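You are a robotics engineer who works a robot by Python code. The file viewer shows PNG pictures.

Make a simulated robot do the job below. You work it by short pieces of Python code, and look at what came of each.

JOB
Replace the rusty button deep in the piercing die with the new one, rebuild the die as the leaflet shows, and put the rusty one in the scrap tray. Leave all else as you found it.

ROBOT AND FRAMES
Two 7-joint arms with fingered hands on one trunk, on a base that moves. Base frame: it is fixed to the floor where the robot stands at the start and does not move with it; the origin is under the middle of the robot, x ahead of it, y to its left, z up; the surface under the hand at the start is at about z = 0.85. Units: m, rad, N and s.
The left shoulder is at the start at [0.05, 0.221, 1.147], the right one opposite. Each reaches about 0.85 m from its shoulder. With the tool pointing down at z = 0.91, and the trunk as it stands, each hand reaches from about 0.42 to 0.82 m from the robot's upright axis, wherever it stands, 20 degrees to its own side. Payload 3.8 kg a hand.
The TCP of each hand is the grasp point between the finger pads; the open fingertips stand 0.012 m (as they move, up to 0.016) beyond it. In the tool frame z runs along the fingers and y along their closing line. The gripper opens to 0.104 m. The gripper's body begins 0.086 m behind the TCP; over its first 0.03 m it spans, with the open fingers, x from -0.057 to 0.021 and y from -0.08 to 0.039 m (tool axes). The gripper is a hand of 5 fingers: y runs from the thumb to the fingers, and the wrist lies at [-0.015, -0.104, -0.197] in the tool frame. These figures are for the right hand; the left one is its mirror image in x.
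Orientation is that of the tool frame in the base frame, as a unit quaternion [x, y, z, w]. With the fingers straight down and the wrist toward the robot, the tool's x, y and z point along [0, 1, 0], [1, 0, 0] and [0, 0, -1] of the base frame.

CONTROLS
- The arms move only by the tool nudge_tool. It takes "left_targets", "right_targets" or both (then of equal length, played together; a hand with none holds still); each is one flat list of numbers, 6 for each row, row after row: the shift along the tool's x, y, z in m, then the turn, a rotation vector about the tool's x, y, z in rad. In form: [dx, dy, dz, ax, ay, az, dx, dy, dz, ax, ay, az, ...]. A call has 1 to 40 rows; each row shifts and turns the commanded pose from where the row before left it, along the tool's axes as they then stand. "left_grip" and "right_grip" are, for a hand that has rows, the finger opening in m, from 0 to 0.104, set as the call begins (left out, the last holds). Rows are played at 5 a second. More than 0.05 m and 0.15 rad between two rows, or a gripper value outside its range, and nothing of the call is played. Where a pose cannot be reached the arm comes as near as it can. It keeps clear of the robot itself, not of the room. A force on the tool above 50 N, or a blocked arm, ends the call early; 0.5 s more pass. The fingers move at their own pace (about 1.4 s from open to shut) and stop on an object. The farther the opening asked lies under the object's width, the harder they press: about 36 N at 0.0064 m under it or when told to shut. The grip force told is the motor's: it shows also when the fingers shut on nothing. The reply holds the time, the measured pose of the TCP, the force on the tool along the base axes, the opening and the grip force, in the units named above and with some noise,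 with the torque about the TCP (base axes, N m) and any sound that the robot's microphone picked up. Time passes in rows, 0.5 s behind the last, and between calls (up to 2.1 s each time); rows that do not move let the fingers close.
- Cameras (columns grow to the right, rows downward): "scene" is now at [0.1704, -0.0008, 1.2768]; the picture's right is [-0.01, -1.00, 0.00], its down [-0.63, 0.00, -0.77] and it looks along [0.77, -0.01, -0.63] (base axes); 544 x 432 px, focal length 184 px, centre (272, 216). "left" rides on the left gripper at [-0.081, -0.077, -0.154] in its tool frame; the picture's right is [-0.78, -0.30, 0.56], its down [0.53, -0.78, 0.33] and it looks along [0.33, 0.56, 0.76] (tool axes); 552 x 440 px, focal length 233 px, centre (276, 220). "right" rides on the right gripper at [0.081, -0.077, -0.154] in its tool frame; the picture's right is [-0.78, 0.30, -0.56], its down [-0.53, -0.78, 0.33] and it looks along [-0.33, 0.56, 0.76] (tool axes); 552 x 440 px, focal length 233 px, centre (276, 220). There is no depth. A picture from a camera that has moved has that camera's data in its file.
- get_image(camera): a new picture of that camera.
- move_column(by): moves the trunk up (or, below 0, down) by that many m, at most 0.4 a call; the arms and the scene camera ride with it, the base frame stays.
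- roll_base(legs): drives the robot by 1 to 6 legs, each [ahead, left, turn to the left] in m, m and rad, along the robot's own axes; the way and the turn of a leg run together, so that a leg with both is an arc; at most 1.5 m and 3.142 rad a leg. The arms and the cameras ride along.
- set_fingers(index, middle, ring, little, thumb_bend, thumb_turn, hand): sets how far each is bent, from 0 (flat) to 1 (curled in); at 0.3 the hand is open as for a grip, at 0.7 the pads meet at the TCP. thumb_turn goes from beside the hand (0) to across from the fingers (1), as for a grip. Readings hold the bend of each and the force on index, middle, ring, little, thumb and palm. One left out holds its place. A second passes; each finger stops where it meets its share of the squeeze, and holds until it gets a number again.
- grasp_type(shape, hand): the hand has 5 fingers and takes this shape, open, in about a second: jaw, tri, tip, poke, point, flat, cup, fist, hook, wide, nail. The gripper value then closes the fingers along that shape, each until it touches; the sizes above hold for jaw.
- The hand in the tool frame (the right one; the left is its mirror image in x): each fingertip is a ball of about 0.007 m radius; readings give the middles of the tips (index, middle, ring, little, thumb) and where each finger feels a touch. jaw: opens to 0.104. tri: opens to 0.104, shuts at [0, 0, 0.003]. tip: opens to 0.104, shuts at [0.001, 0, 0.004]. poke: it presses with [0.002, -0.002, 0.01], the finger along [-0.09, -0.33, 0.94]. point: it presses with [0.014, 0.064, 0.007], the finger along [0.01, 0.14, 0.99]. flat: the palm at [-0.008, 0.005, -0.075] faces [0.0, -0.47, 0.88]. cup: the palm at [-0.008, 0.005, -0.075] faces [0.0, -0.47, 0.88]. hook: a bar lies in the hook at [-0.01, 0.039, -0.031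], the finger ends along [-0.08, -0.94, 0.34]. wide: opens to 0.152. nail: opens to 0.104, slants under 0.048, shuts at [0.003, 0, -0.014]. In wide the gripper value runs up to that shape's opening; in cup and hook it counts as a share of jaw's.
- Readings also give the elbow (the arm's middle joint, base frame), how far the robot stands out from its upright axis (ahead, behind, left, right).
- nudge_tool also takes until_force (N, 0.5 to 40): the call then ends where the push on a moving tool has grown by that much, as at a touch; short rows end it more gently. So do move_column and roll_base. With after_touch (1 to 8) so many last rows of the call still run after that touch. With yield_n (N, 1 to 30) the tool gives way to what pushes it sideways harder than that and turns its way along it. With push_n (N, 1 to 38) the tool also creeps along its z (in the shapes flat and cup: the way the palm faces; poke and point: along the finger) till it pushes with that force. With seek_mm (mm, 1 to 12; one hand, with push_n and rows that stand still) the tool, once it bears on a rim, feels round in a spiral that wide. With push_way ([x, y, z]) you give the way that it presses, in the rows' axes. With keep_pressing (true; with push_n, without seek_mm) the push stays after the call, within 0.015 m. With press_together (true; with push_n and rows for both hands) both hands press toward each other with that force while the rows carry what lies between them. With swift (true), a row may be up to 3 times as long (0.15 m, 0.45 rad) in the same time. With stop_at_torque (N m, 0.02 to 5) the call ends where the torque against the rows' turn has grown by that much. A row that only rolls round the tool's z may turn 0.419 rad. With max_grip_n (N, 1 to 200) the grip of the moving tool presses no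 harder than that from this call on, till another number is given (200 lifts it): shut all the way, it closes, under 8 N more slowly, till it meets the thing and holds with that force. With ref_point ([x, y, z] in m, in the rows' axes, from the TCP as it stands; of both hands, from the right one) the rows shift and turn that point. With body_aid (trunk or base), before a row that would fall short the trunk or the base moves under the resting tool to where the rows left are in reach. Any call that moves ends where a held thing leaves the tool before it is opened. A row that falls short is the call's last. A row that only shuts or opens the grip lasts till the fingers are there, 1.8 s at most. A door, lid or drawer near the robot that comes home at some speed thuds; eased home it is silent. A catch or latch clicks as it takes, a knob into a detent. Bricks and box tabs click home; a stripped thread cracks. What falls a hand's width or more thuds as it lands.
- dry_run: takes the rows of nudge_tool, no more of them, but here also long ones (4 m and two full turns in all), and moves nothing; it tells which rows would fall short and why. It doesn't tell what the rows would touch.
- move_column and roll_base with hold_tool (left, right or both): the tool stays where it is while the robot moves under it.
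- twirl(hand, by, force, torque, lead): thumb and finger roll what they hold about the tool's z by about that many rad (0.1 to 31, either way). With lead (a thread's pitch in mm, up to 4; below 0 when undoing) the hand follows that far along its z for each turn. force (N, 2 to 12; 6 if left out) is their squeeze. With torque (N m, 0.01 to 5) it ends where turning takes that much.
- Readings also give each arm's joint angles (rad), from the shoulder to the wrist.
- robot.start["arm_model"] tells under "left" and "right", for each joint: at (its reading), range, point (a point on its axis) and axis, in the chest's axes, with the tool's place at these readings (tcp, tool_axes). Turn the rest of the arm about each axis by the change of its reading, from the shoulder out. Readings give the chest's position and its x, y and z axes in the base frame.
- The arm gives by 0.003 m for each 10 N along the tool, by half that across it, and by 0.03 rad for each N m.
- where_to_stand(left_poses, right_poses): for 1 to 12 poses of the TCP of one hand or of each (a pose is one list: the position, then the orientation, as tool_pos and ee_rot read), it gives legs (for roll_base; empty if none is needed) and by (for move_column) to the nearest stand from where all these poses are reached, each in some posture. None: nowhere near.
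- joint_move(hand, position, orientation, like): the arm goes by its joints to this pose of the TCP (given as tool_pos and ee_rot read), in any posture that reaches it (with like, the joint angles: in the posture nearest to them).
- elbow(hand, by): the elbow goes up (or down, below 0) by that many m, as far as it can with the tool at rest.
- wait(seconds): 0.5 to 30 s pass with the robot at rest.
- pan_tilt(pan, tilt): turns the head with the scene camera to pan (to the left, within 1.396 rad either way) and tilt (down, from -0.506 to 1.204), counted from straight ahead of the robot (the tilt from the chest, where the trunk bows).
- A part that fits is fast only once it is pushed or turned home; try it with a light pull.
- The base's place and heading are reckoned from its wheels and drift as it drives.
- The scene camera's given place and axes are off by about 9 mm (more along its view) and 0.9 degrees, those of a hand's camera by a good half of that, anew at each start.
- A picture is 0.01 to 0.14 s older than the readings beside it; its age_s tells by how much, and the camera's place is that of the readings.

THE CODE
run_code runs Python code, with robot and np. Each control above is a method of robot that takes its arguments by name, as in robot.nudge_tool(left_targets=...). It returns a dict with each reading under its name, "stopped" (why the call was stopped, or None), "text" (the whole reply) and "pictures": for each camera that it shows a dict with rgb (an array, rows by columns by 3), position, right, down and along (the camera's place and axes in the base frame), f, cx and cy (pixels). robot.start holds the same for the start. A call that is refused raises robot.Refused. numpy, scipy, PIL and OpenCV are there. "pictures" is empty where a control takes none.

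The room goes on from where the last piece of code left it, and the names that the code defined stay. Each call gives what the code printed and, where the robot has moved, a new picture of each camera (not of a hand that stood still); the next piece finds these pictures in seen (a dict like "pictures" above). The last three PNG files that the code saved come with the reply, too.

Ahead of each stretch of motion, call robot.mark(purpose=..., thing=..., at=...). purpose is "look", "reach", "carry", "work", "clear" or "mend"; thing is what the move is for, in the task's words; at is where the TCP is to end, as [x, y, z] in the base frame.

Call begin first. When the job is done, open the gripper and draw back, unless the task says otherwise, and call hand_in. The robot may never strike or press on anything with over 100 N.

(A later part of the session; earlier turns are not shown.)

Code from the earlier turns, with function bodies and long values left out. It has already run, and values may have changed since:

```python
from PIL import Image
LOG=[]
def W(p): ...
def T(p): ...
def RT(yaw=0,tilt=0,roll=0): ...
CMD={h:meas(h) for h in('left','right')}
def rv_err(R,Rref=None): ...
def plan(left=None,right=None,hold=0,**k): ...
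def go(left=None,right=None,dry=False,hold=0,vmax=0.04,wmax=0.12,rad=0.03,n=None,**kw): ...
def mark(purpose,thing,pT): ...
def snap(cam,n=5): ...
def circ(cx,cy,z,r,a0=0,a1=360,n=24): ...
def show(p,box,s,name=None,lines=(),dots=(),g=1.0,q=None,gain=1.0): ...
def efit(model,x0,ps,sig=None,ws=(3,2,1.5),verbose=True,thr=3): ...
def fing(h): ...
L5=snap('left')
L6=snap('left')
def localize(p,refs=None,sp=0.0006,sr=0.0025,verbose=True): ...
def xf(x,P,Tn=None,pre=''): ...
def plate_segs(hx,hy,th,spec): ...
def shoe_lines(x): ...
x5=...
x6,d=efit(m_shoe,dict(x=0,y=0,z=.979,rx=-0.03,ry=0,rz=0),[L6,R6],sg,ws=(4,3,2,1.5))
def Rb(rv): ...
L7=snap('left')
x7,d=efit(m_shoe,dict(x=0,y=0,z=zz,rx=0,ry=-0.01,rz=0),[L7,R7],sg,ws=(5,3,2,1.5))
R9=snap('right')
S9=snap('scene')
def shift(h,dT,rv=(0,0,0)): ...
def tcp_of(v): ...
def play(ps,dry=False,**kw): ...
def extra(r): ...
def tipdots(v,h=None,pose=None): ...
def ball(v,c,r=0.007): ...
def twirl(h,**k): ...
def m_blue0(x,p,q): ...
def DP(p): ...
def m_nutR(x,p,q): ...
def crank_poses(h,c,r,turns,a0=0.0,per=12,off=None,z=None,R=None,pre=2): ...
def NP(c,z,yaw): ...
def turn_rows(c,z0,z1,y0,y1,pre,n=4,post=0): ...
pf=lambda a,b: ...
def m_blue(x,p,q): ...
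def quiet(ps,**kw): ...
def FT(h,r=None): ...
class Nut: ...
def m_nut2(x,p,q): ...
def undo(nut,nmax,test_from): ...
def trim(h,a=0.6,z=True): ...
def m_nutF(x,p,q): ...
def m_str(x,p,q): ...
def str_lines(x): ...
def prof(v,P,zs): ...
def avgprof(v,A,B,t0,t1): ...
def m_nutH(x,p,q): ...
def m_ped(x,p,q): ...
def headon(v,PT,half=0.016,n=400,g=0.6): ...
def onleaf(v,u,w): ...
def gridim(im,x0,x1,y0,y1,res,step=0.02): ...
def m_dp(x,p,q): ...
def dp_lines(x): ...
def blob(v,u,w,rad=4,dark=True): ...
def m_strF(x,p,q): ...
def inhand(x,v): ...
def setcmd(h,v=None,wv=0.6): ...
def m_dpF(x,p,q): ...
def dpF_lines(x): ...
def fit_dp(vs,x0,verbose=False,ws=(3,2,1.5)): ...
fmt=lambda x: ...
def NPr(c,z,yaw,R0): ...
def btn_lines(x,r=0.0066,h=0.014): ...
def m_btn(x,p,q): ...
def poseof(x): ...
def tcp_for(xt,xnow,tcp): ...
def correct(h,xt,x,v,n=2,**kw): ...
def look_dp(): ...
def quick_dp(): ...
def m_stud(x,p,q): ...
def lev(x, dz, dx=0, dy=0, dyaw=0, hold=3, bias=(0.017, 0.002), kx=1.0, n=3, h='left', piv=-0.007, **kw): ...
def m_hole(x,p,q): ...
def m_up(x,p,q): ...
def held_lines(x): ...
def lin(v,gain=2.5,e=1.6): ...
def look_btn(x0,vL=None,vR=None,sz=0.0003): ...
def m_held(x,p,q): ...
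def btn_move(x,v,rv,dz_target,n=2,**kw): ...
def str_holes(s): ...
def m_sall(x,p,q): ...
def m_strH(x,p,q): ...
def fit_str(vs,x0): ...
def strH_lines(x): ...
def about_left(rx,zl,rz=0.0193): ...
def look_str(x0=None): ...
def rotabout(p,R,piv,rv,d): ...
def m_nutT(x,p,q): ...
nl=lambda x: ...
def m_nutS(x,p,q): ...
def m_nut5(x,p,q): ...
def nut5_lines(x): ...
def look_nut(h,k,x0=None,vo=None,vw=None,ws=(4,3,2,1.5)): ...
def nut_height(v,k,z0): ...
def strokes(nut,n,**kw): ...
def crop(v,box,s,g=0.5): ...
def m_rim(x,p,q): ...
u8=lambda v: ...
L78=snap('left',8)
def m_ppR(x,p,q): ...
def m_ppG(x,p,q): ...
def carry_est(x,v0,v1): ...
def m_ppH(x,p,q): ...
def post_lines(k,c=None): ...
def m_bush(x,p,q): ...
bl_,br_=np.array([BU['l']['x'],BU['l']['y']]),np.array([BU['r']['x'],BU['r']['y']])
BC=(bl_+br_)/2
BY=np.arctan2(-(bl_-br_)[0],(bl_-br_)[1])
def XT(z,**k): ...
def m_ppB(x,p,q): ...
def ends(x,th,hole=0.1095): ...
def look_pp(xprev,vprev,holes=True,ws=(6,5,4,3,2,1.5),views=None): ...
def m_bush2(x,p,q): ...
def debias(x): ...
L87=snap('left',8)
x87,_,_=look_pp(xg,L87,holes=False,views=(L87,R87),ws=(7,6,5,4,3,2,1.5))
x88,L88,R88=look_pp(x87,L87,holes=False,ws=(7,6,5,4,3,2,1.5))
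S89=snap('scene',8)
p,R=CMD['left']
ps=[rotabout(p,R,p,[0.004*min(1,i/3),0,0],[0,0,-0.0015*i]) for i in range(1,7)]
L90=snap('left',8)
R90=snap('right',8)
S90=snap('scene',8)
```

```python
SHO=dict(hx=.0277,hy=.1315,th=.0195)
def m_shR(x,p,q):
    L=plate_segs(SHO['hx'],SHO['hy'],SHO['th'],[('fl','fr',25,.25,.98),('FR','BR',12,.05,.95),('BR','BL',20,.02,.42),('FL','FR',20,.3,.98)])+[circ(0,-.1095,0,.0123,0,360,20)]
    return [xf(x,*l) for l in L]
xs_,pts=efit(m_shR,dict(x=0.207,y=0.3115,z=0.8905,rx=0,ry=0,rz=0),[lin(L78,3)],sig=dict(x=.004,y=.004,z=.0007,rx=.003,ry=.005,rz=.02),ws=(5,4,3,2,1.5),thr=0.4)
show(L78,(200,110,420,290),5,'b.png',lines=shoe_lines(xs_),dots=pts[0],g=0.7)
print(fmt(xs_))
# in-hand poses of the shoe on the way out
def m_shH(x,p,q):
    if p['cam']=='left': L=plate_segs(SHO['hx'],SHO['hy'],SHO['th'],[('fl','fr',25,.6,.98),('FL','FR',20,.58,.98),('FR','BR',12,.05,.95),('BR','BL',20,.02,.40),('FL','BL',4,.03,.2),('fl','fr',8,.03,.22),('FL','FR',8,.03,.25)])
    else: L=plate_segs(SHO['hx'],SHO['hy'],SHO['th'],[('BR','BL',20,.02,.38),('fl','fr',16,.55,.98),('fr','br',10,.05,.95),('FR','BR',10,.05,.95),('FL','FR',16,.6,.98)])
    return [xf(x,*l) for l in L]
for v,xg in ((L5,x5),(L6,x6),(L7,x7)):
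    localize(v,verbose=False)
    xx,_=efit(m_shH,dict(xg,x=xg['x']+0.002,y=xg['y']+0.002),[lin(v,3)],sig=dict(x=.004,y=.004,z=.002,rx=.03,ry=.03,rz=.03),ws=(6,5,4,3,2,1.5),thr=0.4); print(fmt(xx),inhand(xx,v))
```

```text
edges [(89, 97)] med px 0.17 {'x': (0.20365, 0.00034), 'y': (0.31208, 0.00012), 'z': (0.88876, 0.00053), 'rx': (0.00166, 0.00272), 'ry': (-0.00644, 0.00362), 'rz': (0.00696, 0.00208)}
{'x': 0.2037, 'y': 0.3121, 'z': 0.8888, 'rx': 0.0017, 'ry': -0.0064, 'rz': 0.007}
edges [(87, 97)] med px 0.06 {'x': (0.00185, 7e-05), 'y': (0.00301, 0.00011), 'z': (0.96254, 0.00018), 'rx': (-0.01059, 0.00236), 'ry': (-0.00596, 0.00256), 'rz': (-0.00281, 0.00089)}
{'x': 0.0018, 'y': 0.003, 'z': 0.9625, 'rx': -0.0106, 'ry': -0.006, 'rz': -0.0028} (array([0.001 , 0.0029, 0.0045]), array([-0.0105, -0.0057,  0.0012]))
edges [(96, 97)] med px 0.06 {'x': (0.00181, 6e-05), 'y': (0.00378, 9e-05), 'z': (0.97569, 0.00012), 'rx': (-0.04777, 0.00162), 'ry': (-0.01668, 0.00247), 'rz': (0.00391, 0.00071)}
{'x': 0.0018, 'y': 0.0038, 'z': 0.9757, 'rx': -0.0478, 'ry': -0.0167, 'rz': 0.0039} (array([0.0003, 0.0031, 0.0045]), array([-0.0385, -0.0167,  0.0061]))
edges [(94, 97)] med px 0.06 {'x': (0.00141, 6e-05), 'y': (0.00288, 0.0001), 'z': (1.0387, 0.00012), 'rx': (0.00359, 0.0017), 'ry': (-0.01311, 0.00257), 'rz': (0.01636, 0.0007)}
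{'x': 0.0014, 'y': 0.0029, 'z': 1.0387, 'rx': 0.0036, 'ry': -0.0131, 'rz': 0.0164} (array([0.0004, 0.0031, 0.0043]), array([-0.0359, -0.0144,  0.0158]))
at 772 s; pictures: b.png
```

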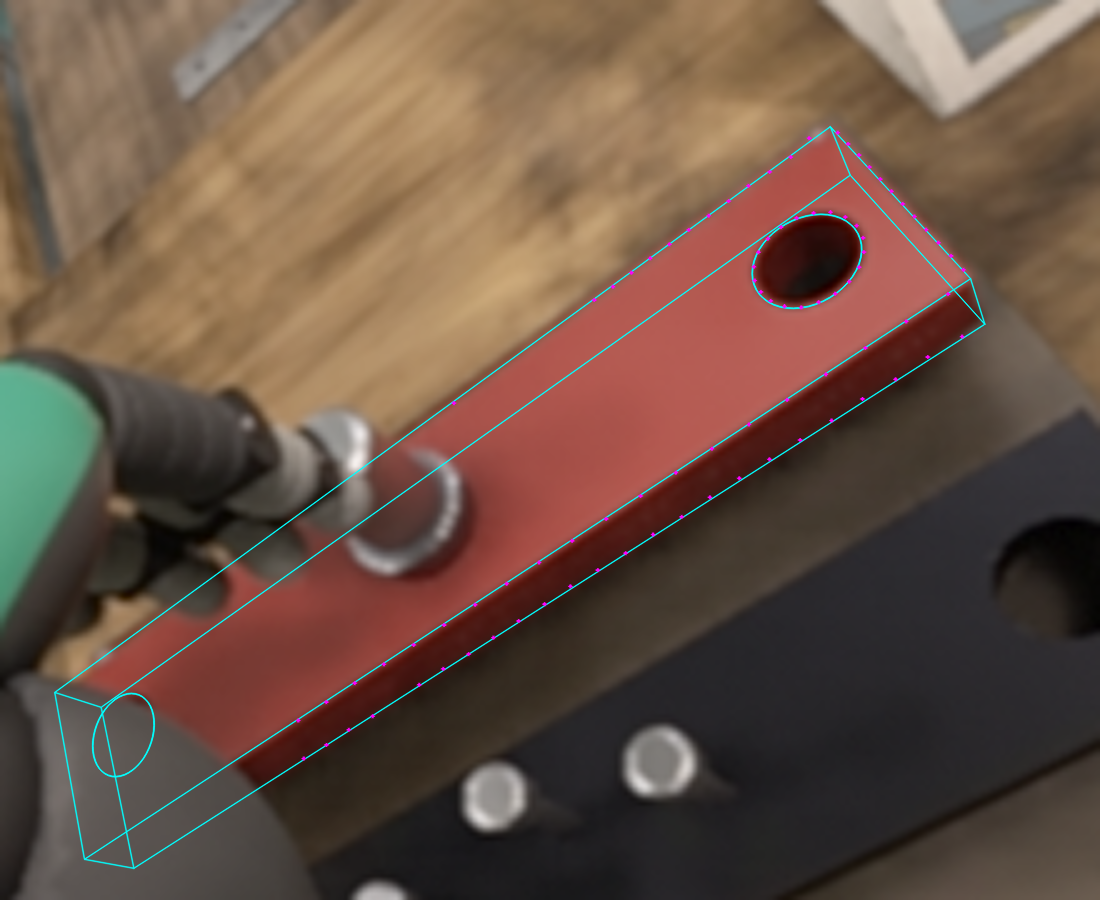

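```python
mark('clear','black punch plate',[0.0034,0.0017,0.944])
CMD['left']=tcp_of(L90)
t_=shift('left',[0,0,-0.0012])
r=play({'left':[t_]*2},left_grip=0.072)
gS=(0.2035,0.3108)
way=[(W([0.0045,0.001,1.015]),RT(-0.01,0,0)),NP((0.09,0.12),1.035,-0.005),NP((0.195,0.295),0.995,-0.005),NP(gS,0.945,-0.005),NP(gS,0.8832,-0.005)]
ps=plan(way,None,vmax=0.04,rad=0.035)
for p,R in ps['left']: print(T(p).round(3),rv_err(R).round(3))
play(ps,dry=True)
L91=snap('left',8); R91=snap('right',8); localize(L91); localize(R91)
x91,_,_=look_pp(XT(0.945,y=BC[1]+0.0005),L91,holes=False,views=(L91,R91),ws=(5,4,3,2,1.5))
```

```text
t 773.3 stopped: None {}
left T [0.0042 0.0009 0.9427] rot [-0.0678  0.0218 -0.0181] | meas-cmd [ 0.0009 -0.0009 -0.0008] [-0.0033  0.0003 -0.0012]
   F [-0.8905  0.4659 -0.3   ] M [-0.0186  0.0075  0.    ] w 0.0721 gf 0.2 jaw ff [0.0, 0.0, 0.1, 0.0, 0.0, 0.1] q [1.854, 0.545, -1.747, 1.93, 1.028, -1.279, 1.515] elb [-0.1884  0.3443  1.1837]
[0.004 0.002 0.959] [-0.051  0.017 -0.015]
[0.004 0.002 0.988] [-0.024  0.008 -0.013]
[0.013 0.013 1.013] [ 0.    0.   -0.01]
[0.033 0.04  1.022] [ 0.     0.    -0.008]
[0.055 0.071 1.027] [ 0.     0.    -0.007]
[0.076 0.101 1.032] [ 0.     0.    -0.006]
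[0.097 0.132 1.031] [ 0.     0.    -0.005]
[0.116 0.164 1.025] [ 0.     0.    -0.005]
[0.135 0.195 1.018] [ 0.     0.    -0.005]
[0.154 0.227 1.011] [ 0.     0.    -0.005]
[0.173 0.259 1.003] [ 0.     0.    -0.005]
[0.191 0.288 0.993] [ 0.     0.    -0.005]
[0.2   0.304 0.965] [ 0.     0.    -0.005]
[0.203 0.311 0.928] [ 0.     0.    -0.005]
[0.204 0.311 0.898] [ 0.     0.    -0.005]
[0.204 0.311 0.883] [ 0.     0.    -0.005]
16 rows: every row is in reach
loc left 332 770 dpos [-0.0001  0.0001 -0.0003] drot [ 0.0008 -0.0008 -0.0012] rms 0.5
loc right 443 828 dpos [-0.0008  0.0003 -0.0001] drot [ 0.0001  0.0002 -0.001 ] rms 0.42
left only {'x': 0.0041, 'y': 0.0028, 'z': 0.9453, 'rx': -0.0107, 'ry': 0.0056, 'rz': 0.0188} L off [-0.51  0.81] z 0.9339 R off [-1.1   1.08] z 0.9362
edges [(65, 71), (43, 46)] med px 0.1 {'x': (0.00418, 6e-05), 'y': (0.00213, 7e-05), 'z': (0.94502, 0.00012), 'rx': (-0.00011, 0.00136), 'ry': (-0.01502, 0.00447), 'rz': (0.0218, 0.00065)}
both {'x': 0.0042, 'y': 0.0021, 'z': 0.945, 'rx': -0.0001, 'ry': -0.015, 'rz': 0.0218} L off [-0.6   0.23] z 0.9348 R off [-0.52  0.51] z 0.9348
inhand (array([-0.0001,  0.0003,  0.0026]), array([ 0.0665, -0.0371,  0.0373])) tcp [0.0042 0.0016 0.9425]
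at 773 s; pictures: scene, left, b.png, c.png
```

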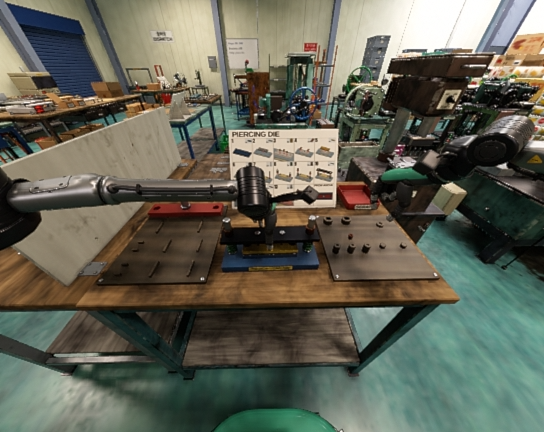

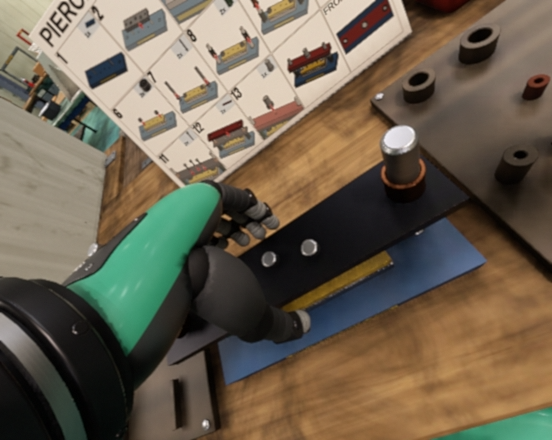

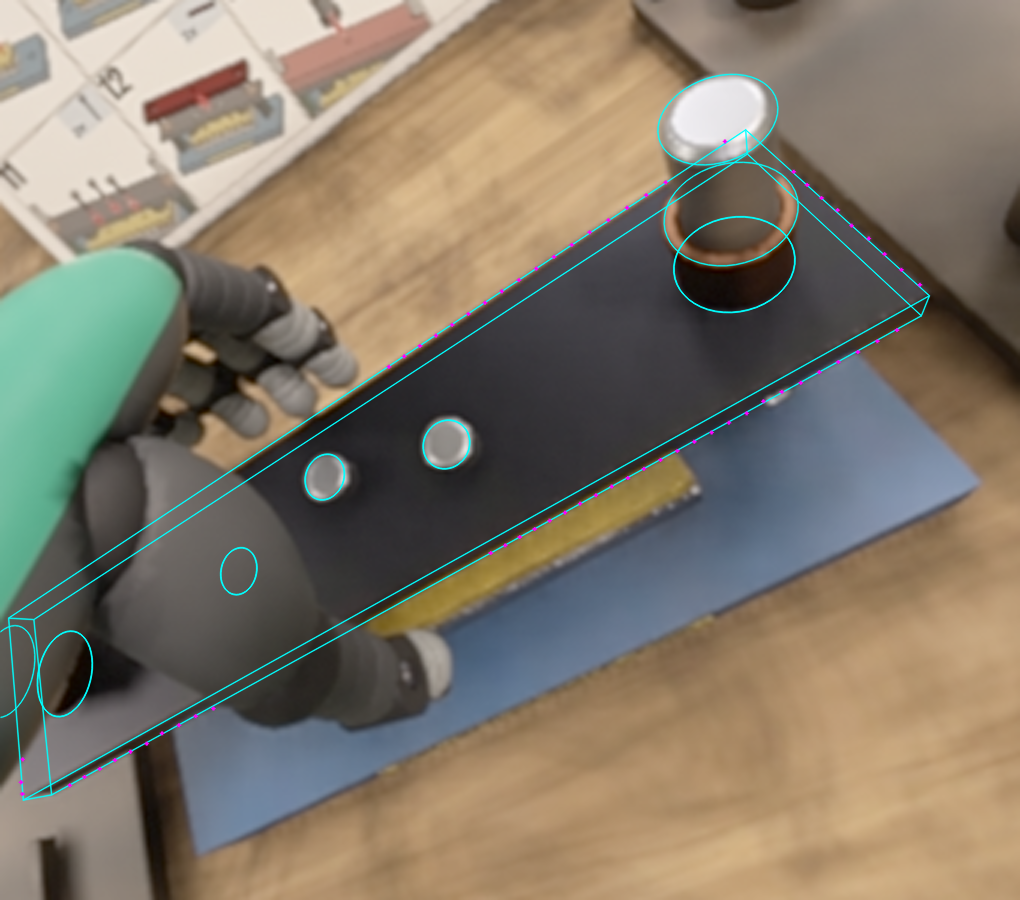

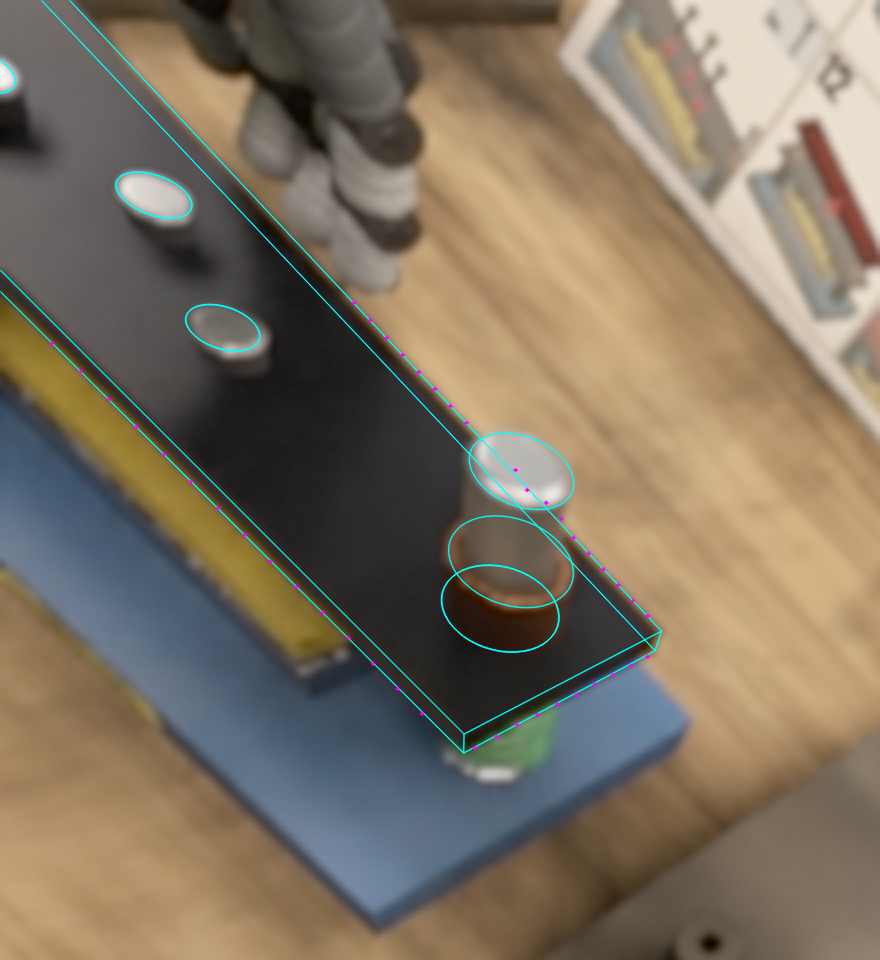

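```python
CMD['left']=tcp_of(L91)
mark('reach','red top shoe',[gS[0],gS[1],0.883])
r=go(left=way,vmax=0.04,rad=0.035); fing('left')
L92=snap('left',8); localize(L92); p,R=tcp_of(L92); print(T(p),rv_err(R))
x92,pts=efit(m_shH,dict(xs_),[lin(L92,3)],sig=dict(x=.004,y=.004,z=.002,rx=.01,ry=.01,rz=.02),ws=(7,6,5,4,3,2,1.5),thr=0.4); print(fmt(x92),inhand(x92,L92))
show(L92,(160,100,500,400),3,'b.png',lines=shoe_lines(x92),dots=pts[0],g=0.7)
R92=snap('right',8); localize(R92); S92=snap('scene',8)
Image.fromarray(np.hstack([show(R92,(0,0,220,240),3,g=0.7),show(R9,(0,0,220,240),3,g=0.7)])).save('c.png')
Image.fromarray(np.vstack([show(S92,(205,195,335,275),7,g=0.6),show(S9,(205,195,335,275),7,g=0.6)])).save('a.png')
```

```text
t 777.0 stopped: None {}
left T [0.2049 0.3106 0.8818] rot [ 0.0005  0.0028 -0.0054] | meas-cmd [ 0.0014 -0.0002 -0.0014] [ 0.0005  0.0028 -0.0004]
   F [-0.3348 -0.2965  0.6   ] M [-0.0075 -0.0186 -0.02  ] w 0.0718 gf 0.1 jaw ff [0.1, 0.0, 0.1, 0.0, 0.0, 0.0] q [1.66, 0.744, -1.712, 1.044, 1.382, -0.792, 0.41] elb [-0.2167  0.3933  1.1327]
tips [[-0.0058, 0.0431, 0.0035], [0.0094, 0.0429, 0.0039], [0.0288, 0.0437, 0.0004], [0.0422, 0.044, -0.0124], [-0.0006, -0.0433, 0.0041]] touch None bend [0.42, 0.42, 0.42, 0.44, 0.43, 0.99]
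loc left 0 15 dpos [-0.0001 -0.0012 -0.0003] drot [-0.003   0.0006 -0.002 ] rms 1.02
[0.2055 0.3084 0.8806] [-0.0048  0.0022 -0.0104]
edges [(95, 97)] med px 0.06 {'x': (0.20536, 6e-05), 'y': (0.31126, 0.0001), 'z': (0.88687, 0.00013), 'rx': (-0.00358, 0.00177), 'ry': (-0.00646, 0.00247), 'rz': (0.0032, 0.00074)}
{'x': 0.2054, 'y': 0.3113, 'z': 0.8869, 'rx': -0.0036, 'ry': -0.0065, 'rz': 0.0032} (array([-0.0001,  0.0028,  0.0063]), array([ 0.0012, -0.0087,  0.0136]))
loc right 538 828 dpos [0.0017 0.0002 0.0003] drot [ 0.0005  0.001  -0.0014] rms 0.4
at 777 s; pictures: scene, left, b.png, c.png, a.png
```

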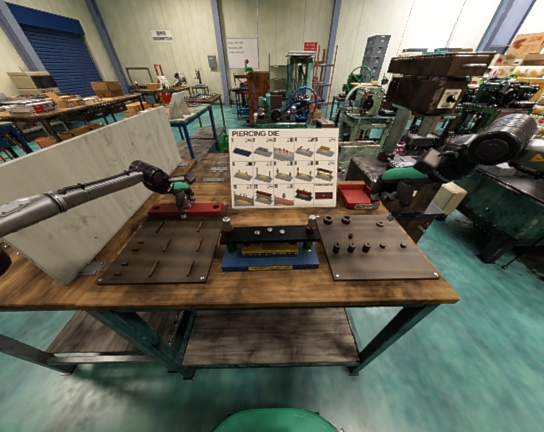

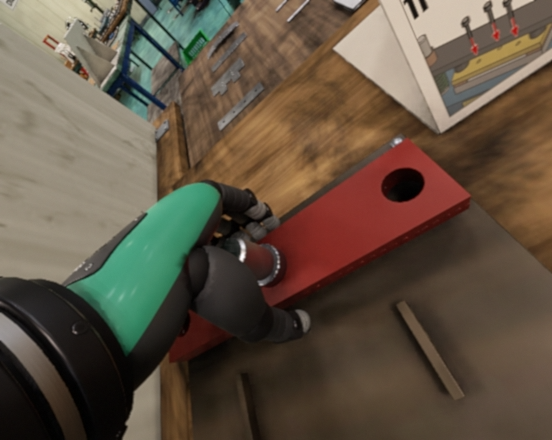

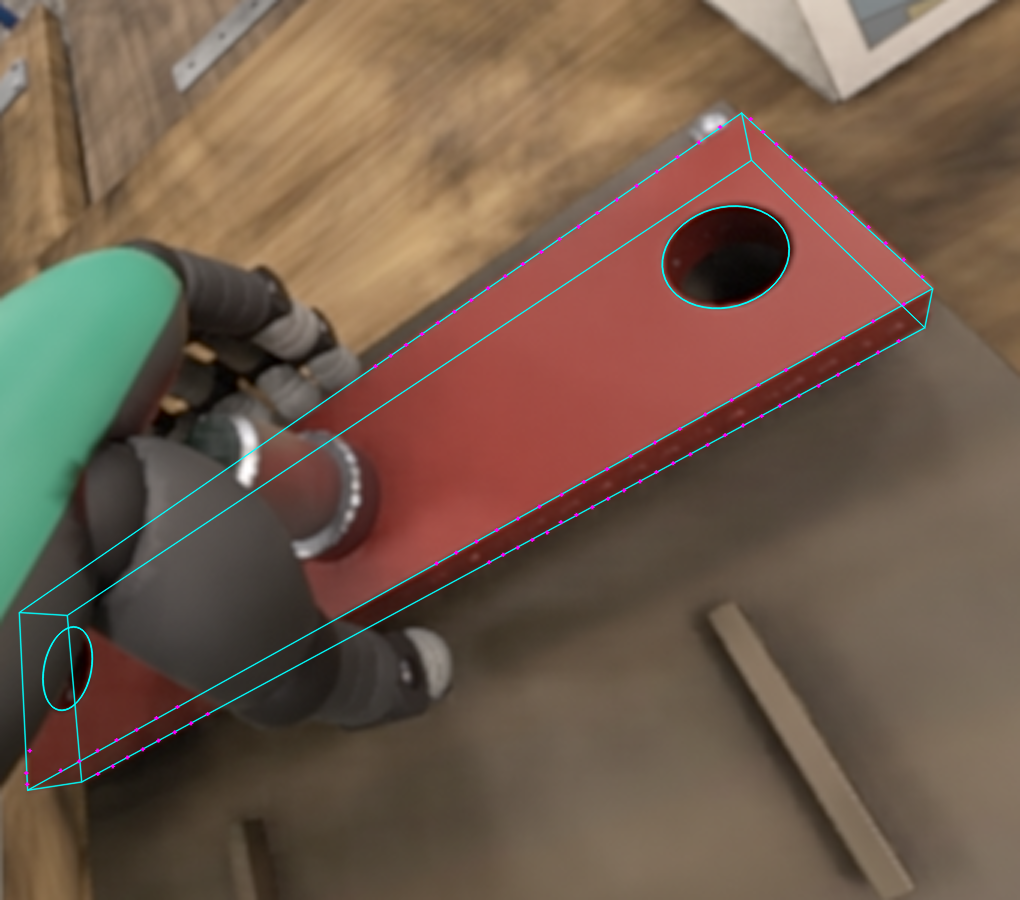

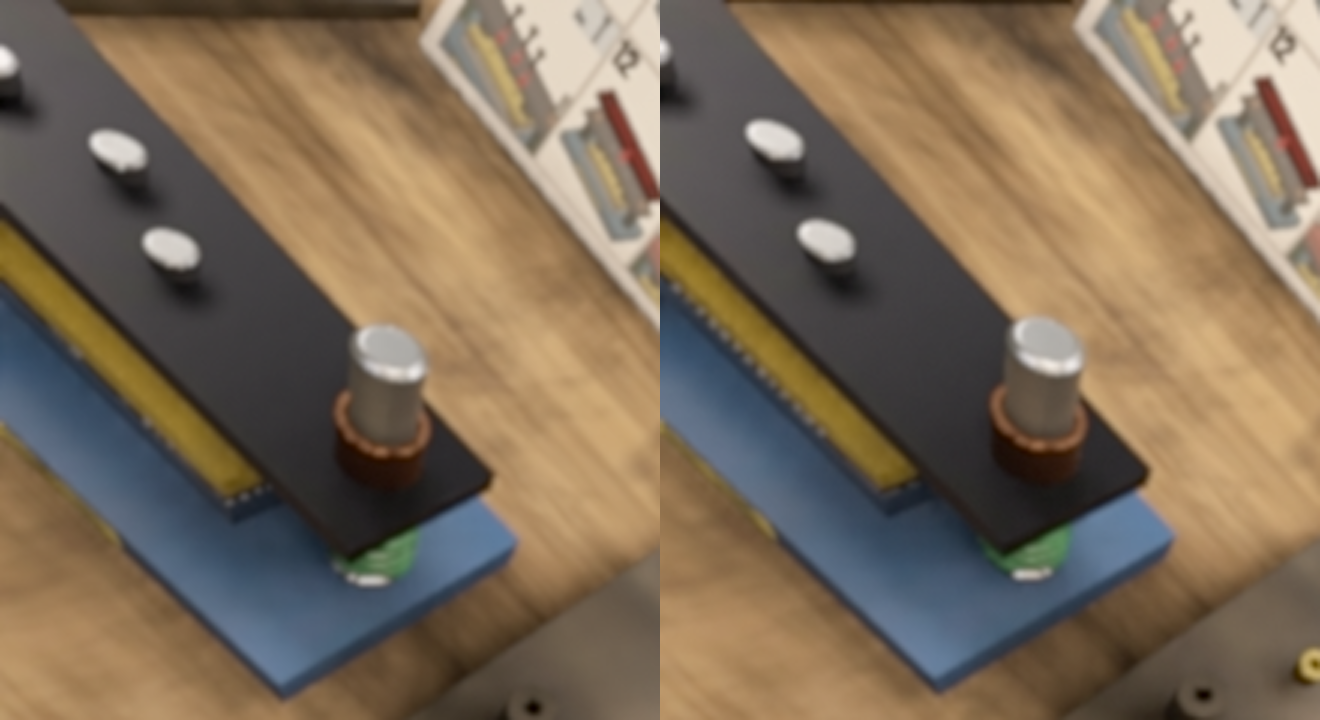

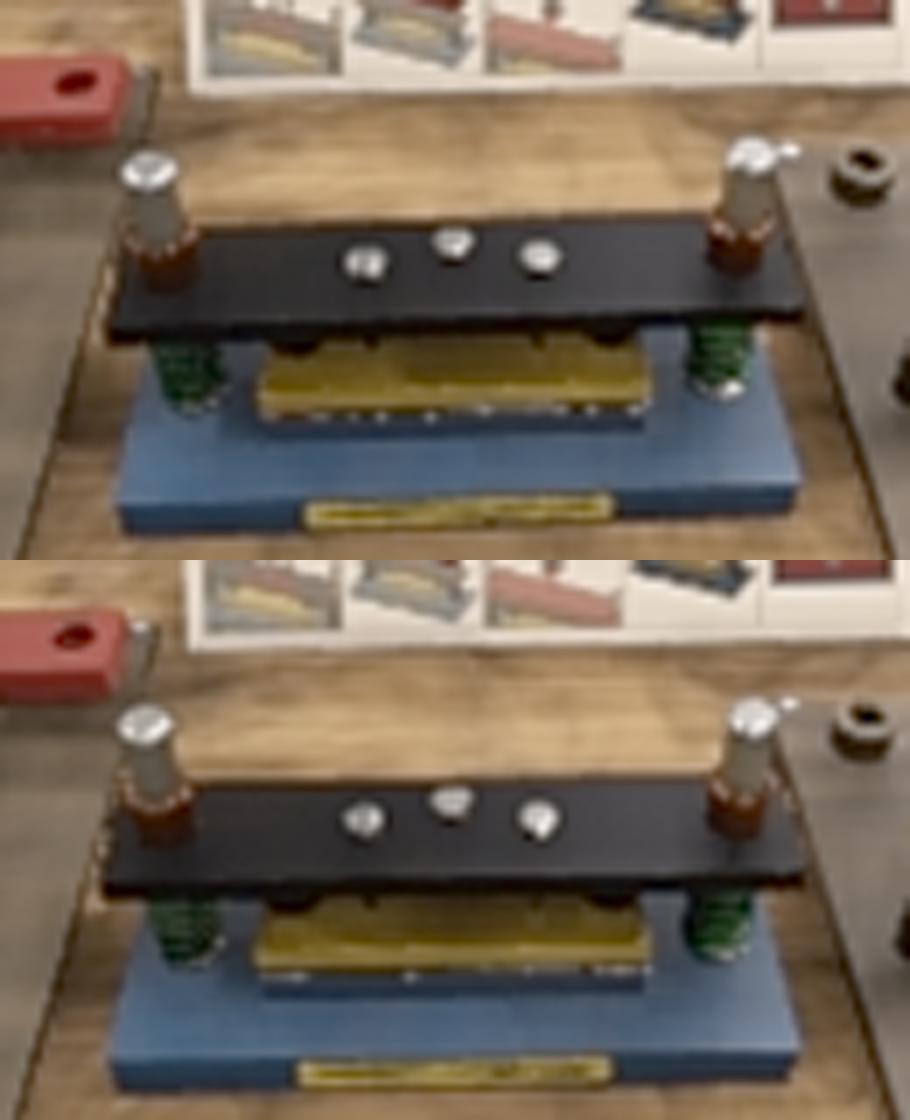

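```python
t_=shift('left',[-0.0009,0.0014,0.0003])
r=play({'left':[t_]*7},left_grip=0.0,max_grip_n=200); fing('left')
ff=r['left_finger forces']
L93=snap('left',8); localize(L93)
x93,pts=efit(m_shH,dict(x92),[lin(L93,3)],sig=dict(x=.004,y=.004,z=.002,rx=.02,ry=.02,rz=.02),ws=(7,6,5,4,3,2,1.5),thr=0.4); print(fmt(x93),inhand(x93,L93))
show(L93,(160,100,500,400),3,'b.png',lines=shoe_lines(x93),dots=pts[0],g=0.7)
```

```text
t 778.7 stopped: None {'left_mean force': [0.94, 0.14, 0.37], 'right_mean force': [-0.06, -0.02, -0.12]}
left T [0.2033 0.3124 0.8828] rot [-0.0022  0.0033 -0.0126] | meas-cmd [ 0.0007  0.0002 -0.0007] [-0.0022  0.0033 -0.0076]
   F [1.7456 0.0524 0.2   ] M [ 0.028   0.0965 -0.17  ] w 0.0422 gf 36.1 jaw ff [18.3, 10.6, 4.5, 2.6, 34.0, 0.0] q [1.662, 0.749, -1.71, 1.047, 1.386, -0.794, 0.4] elb [-0.2158  0.3957  1.1332]
tips [[-0.0057, 0.032, 0.0043], [0.0114, 0.0318, 0.004], [0.0282, 0.0323, -0.0001], [0.0433, 0.0296, -0.0122], [0.0002, -0.0318, 0.003]] touch [[-0.0059, 0.0283, 0.0035], [0.0111, 0.0275, 0.0048], [0.0264, 0.0281, 0.0002], [0.0424, 0.0267, -0.008], [-0.0009, -0.0278, 0.0031]] bend [0.51, 0.51, 0.51, 0.55, 0.55, 1.0]
loc left 0 15 dpos [-0.0008 -0.0013 -0.0006] drot [-0.0029  0.0034 -0.0033] rms 1.18
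edges [(94, 97)] med px 0.05 {'x': (0.20456, 7e-05), 'y': (0.31179, 0.00011), 'z': (0.88861, 0.00017), 'rx': (0.00331, 0.00215), 'ry': (-0.00678, 0.00254), 'rz': (0.00485, 0.00083)}
{'x': 0.2046, 'y': 0.3118, 'z': 0.8886, 'rx': 0.0033, 'ry': -0.0068, 'rz': 0.0049} (array([0.0009, 0.0013, 0.0062]), array([ 0.0062, -0.0106,  0.0215]))
at 779 s; pictures: scene, left, b.png
```

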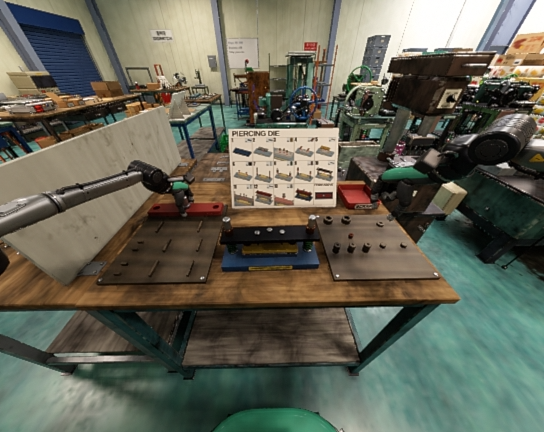

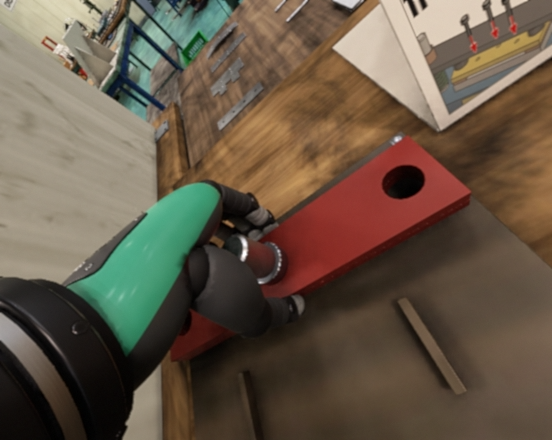

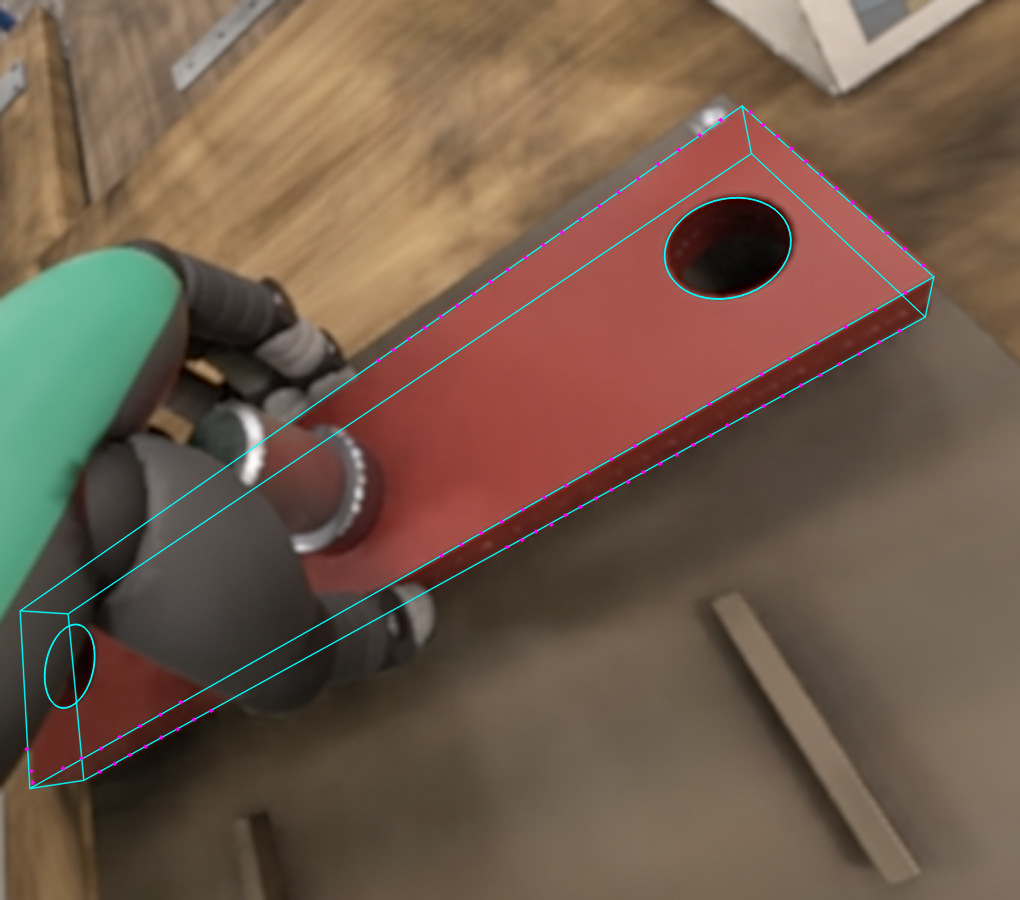

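```python
mark('carry','red top shoe',[0.004,0.0005,0.958])
CMD['left']=(CMD['left'][0],CMD['left'][1])
gH=(W([BC[0]-0.001,BC[1]-0.001,1.026]),Rb([0,0.008,0])@RT(BY-0.032))
way=[(W([0.201,0.311,0.925]),CMD['left'][1]),(W([0.14,0.22,1.005]),gH[1]),(W([0.09,0.10,1.04]),gH[1]),(W([0.045,0.012,1.038]),gH[1]),gH]
ps=plan(way,None,vmax=0.03,rad=0.035)
ps['left']=[shift('left',[0,0,0.004])]+ps['left']
print([T(p).round(3).tolist() for p,R in ps['left']])
rr=play(ps,dry=True)
if 'every row' in rr['text']:
    r=play(ps); fing('left')
def look_sh(xprev,vprev,ws=(7,6,5,4,3,2,1.5),views=None):
    if views is None:
        vl=snap('left',8); vr=snap('right',8); localize(vl); localize(vr)
    else: vl,vr=views
    x0=carry_est(xprev,vprev,vl); a,b=lin(vl,3),lin(vr,3)
    sg=dict(x=.002,y=.002,z=.002,rx=.03,ry=.03,rz=.03)
    x1,_=efit(m_shH,x0,[a],sig=sg,ws=ws,thr=0.4,verbose=False); print('left only',fmt(x1),*ends(x1,SHO['th']))
    x,pts=efit(m_shH,x1,[a,b],sig=sg,ws=(3,2,1.5),thr=0.4)
    print('both',fmt(x),*ends(x,SHO['th'])); print('inhand',inhand(x,vl),'tcp',T(tcp_of(vl)[0]))
    PL=post_lines('l',bl_)[1:4:2]+post_lines('r',br_)[1:4:2]
    show(vl,(160,100,500,400),3,'b.png',lines=shoe_lines(x)+PL,dots=pts[0],g=0.7)
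    show(vr,(0,0,220,240),4,'c.png',lines=shoe_lines(x)+PL,dots=pts[1],g=0.7)
    return x,vl,vr
x94,L94,R94=look_sh(x93,L93)
```

```text
[[0.203, 0.312, 0.888], [0.202, 0.312, 0.895], [0.2, 0.31, 0.918], [0.19, 0.295, 0.939], [0.177, 0.275, 0.956], [0.164, 0.256, 0.974], [0.151, 0.236, 0.991], [0.138, 0.213, 1.005], [0.127, 0.188, 1.014], [0.116, 0.162, 1.022], [0.105, 0.136, 1.03], [0.094, 0.109, 1.036], [0.081, 0.083, 1.039], [0.068, 0.057, 1.039], [0.054, 0.03, 1.038], [0.036, 0.011, 1.035], [0.015, 0.004, 1.029], [0.004, 0.001, 1.026]]
18 rows: every row is in reach
t 780.5 stopped: stopped in row 7 (left hand): the held thing left the tool; the commanded pose is now the measured one {}
left T [0.1719 0.2631 0.968 ] rot [-0.0011 -0.0056 -0.007 ] | meas-cmd [0. 0. 0.] [-0.0011 -0.0135  0.0036]
   F [-0.4074  0.595   0.2   ] M [ 0.0186 -0.0075  0.02  ] w 0.0054 gf 0.1 jaw ff [0.0, 0.0, 0.0, 0.1, 0.0, 0.0] q [1.792, 0.833, -1.667, 1.347, 1.278, -0.993, 0.616] elb [-0.2344  0.4142  1.1695]
tips [[-0.0061, 0.0127, 0.0048], [0.0119, 0.011, 0.0045], [0.0265, 0.0175, 0.0003], [0.0426, 0.0183, -0.0123], [0.0002, -0.0094, 0.0032]] touch None bend [0.65, 0.67, 0.62, 0.63, 0.69, 1.0]
loc left 115 236 dpos [-0.0003 -0.0009 -0.0002] drot [-0.0008  0.0014 -0.0006] rms 0.81
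loc right 537 828 dpos [ 0.0004  0.0009 -0.0003] drot [-0.0016 -0.0009 -0.0009] rms 0.41
left only {'x': 0.1734, 'y': 0.2637, 'z': 0.9749, 'rx': -0.0292, 'ry': 0.0182, 'rz': -0.0144} L off [172.03 261.22] z 0.9522 R off [164.25 261.56] z 0.9586
edges [(76, 97), (0, 72)] med px 0.19 {'x': (0.17342, 9e-05), 'y': (0.26368, 0.00017), 'z': (0.9749, 0.00022), 'rx': (-0.02916, 0.0028), 'ry': (0.01928, 0.0038), 'rz': (-0.01478, 0.00131)}
both {'x': 0.1734, 'y': 0.2637, 'z': 0.9749, 'rx': -0.0292, 'ry': 0.0193, 'rz': -0.0148} L off [172.09 261.19] z 0.9522 R off [164.21 261.53] z 0.9586
inhand (array([0.0021, 0.0014, 0.0075]), array([-0.027 ,  0.0271, -0.0078])) tcp [0.1714 0.2623 0.9674]
at 781 s; pictures: scene, left, b.png, c.png
```

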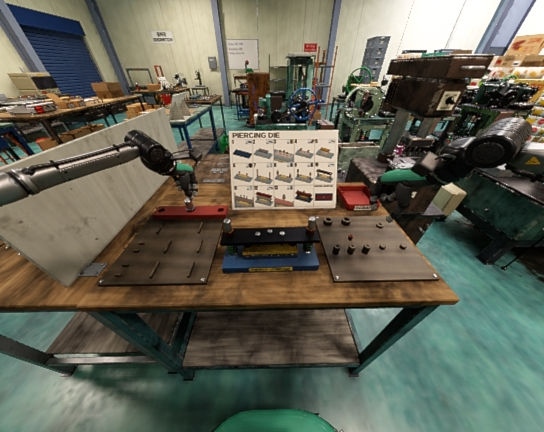

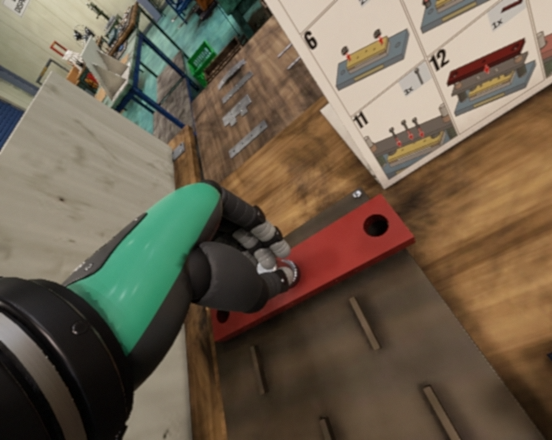

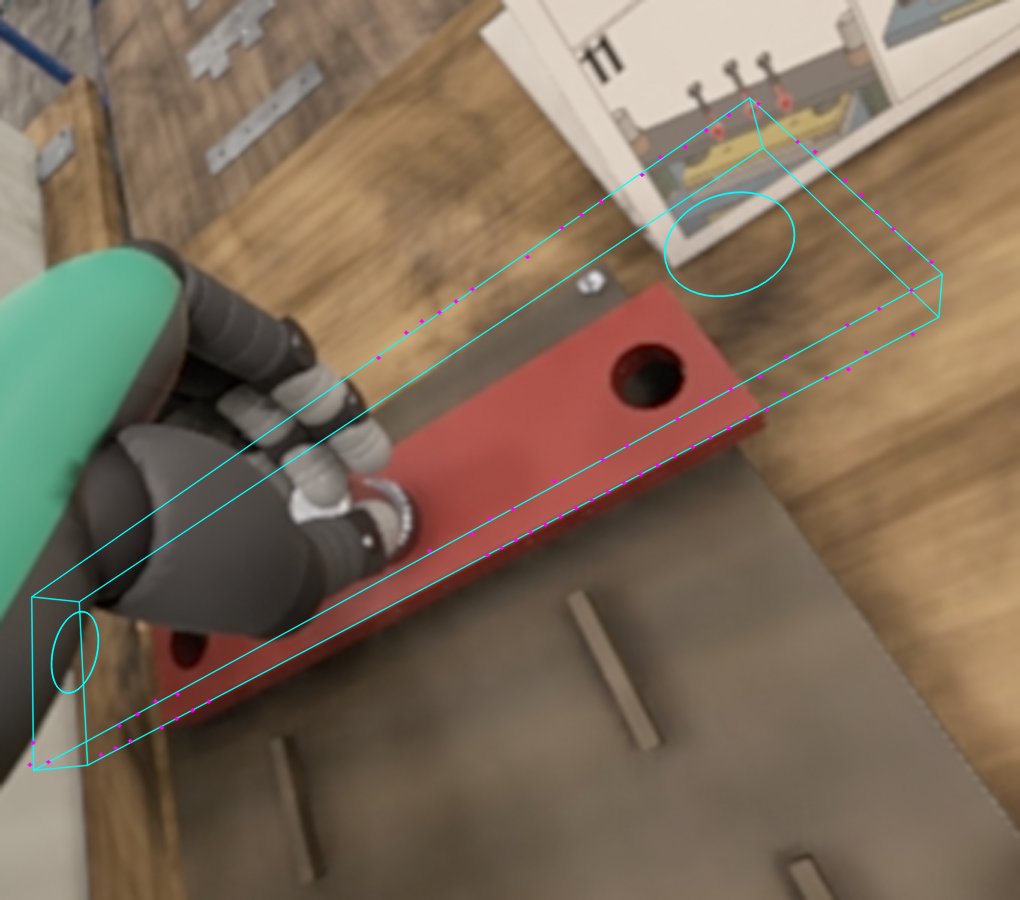

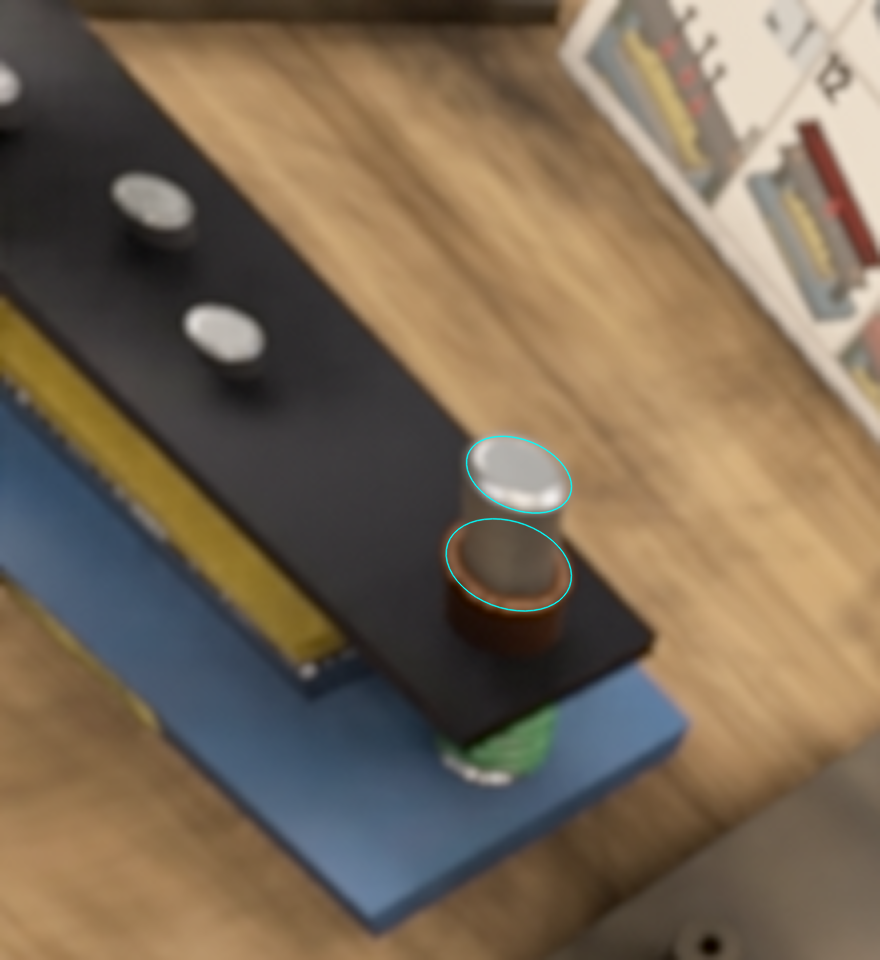

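```python
print(LOG[-1]['text'])
print(LOG[-2]['text'])
S94=snap('scene',8); show(S94,(120,170,250,260),8,'a.png',g=0.6)
show(L94,(190,150,450,380),4,'b.png',g=0.7)
```

```text
time_s: 780.5
left_tool_pos: [0.6367, 0.3496, 0.968]
left_ee_rot: [0.563, 0.827, 0.002, 0.002]
left_force: [-0.6, 0.4, 0.2]
left_wrist_torque: [0.02, 0.0, 0.02]
left_width: 0.0054
left_gripper_force: 0.1
left_shape: jaw
left_bend: [0.65, 0.67, 0.62, 0.63, 0.69, 1.0]
left_finger forces: [0.0, 0.0, 0.0, 0.1, 0.0, 0.0]
left_fingertips: [[-0.0061, 0.0127, 0.0048], [0.0119, 0.011, 0.0045], [0.0265, 0.0175, 0.0003], [0.0426, 0.0183, -0.0123], [0.0002, -0.0094, 0.0032]]
left_joint angles: [1.792, 0.833, -1.667, 1.347, 1.278, -0.993, 0.616]
left_elbow: [0.2034, 0.3382, 1.1695]
right_tool_pos: [0.6824, -0.2173, 1.0196]
right_ee_rot: [0.419, 0.908, 0.003, -0.003]
right_force: [-0.2, -0.9, -0.1]
right_wrist_torque: [-0.01, -0.02, 0.03]
right_width: 0.0332
right_gripper_force: 0.0
right_shape: tip
right_bend: [0.56, 0.93, 0.95, 0.96, 0.57, 1.0]
right_finger forces: [0.0, 0.0, 0.0, 0.0, 0.1, 0.1]
right_fingertips: [[-0.0001, 0.0245, 0.0044], [-0.0088, -0.004, -0.0477], [-0.025, -0.0067, -0.0561], [-0.0366, -0.0079, -0.0621], [-0.0005, -0.0254, 0.0032]]
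right_joint angles: [1.766, 1.363, -1.449, 2.014, -1.695, 1.117, -2.772]
right_elbow: [0.4238, -0.5622, 1.1624]
left joints allow a turn about the tool's z of: [1.222, -1.571]
trunk travel left (down, up): [-0.23, 0.226]
robot x, y, heading: [0.1108, -0.1494, 0.385]
stands out: [0.725, 0.361, 0.485, 0.567]
chest position: [0.1194, -0.1454, 1.1584]
chest axes: [[0.9199, 0.368, -0.1355], [-0.3715, 0.9284, -0.0007], [0.1255, 0.0509, 0.9908]]
head pan, tilt: [-0.007, 0.543]
stopped in row 7 (left hand): the held thing left the tool; the commanded pose is now the measured one
time_s: 778.7
left_tool_pos: [0.6474, 0.4071, 0.8828]
left_ee_rot: [0.565, 0.825, -0.002, 0.0]
left_force: [1.6, 0.7, 0.2]
left_mean force: [0.82, 0.48, 0.37]
left_wrist_torque: [-0.01, 0.1, -0.17]
left_width: 0.0422
left_gripper_force: 36.1
left_shape: jaw
left_bend: [0.51, 0.51, 0.51, 0.55, 0.55, 1.0]
left_finger forces: [18.3, 10.6, 4.5, 2.6, 34.0, 0.0]
left_fingertips: [[-0.0057, 0.032, 0.0043], [0.0114, 0.0318, 0.004], [0.0282, 0.0323, -0.0001], [0.0433, 0.0296, -0.0122], [0.0002, -0.0318, 0.003]]
left_touch: [[-0.0059, 0.0283, 0.0035], [0.0111, 0.0275, 0.0048], [0.0264, 0.0281, 0.0002], [0.0424, 0.0267, -0.008], [-0.0009, -0.0278, 0.0031]]
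left_joint angles: [1.662, 0.749, -1.71, 1.047, 1.386, -0.794, 0.4]
left_elbow: [0.2275, 0.328, 1.1332]
right_tool_pos: [0.6828, -0.2189, 1.0189]
right_ee_rot: [0.419, 0.908, 0.003, -0.004]
right_force: [0.5, -0.3, -0.4]
right_mean force: [-0.05, -0.04, -0.12]
right_wrist_torque: [-0.02, 0.02, 0.01]
right_width: 0.0332
right_gripper_force: 0.0
right_shape: tip
right_bend: [0.56, 0.93, 0.95, 0.96, 0.57, 1.0]
right_finger forces: [0.1, 0.1, 0.1, 0.0, 0.0, 0.0]
right_fingertips: [[-0.0001, 0.0245, 0.0044], [-0.0088, -0.004, -0.0477], [-0.025, -0.0067, -0.0561], [-0.0366, -0.0079, -0.0621], [-0.0005, -0.0254, 0.0032]]
right_joint angles: [1.775, 1.365, -1.442, 2.018, -1.689, 1.126, -2.772]
right_elbow: [0.4228, -0.5642, 1.1609]
left joints allow a turn about the tool's z of: [0.698, -1.222]
trunk travel left (down, up): [-0.229, 0.228]
robot x, y, heading: [0.1108, -0.1494, 0.385]
stands out: [0.772, 0.361, 0.462, 0.568]
chest position: [0.1204, -0.1451, 1.1547]
chest axes: [[0.9195, 0.3679, -0.1387], [-0.3715, 0.9285, 0.0], [0.1288, 0.0515, 0.9903]]
head pan, tilt: [-0.007, 0.543]
at 781 s; pictures: a.png, b.png
```

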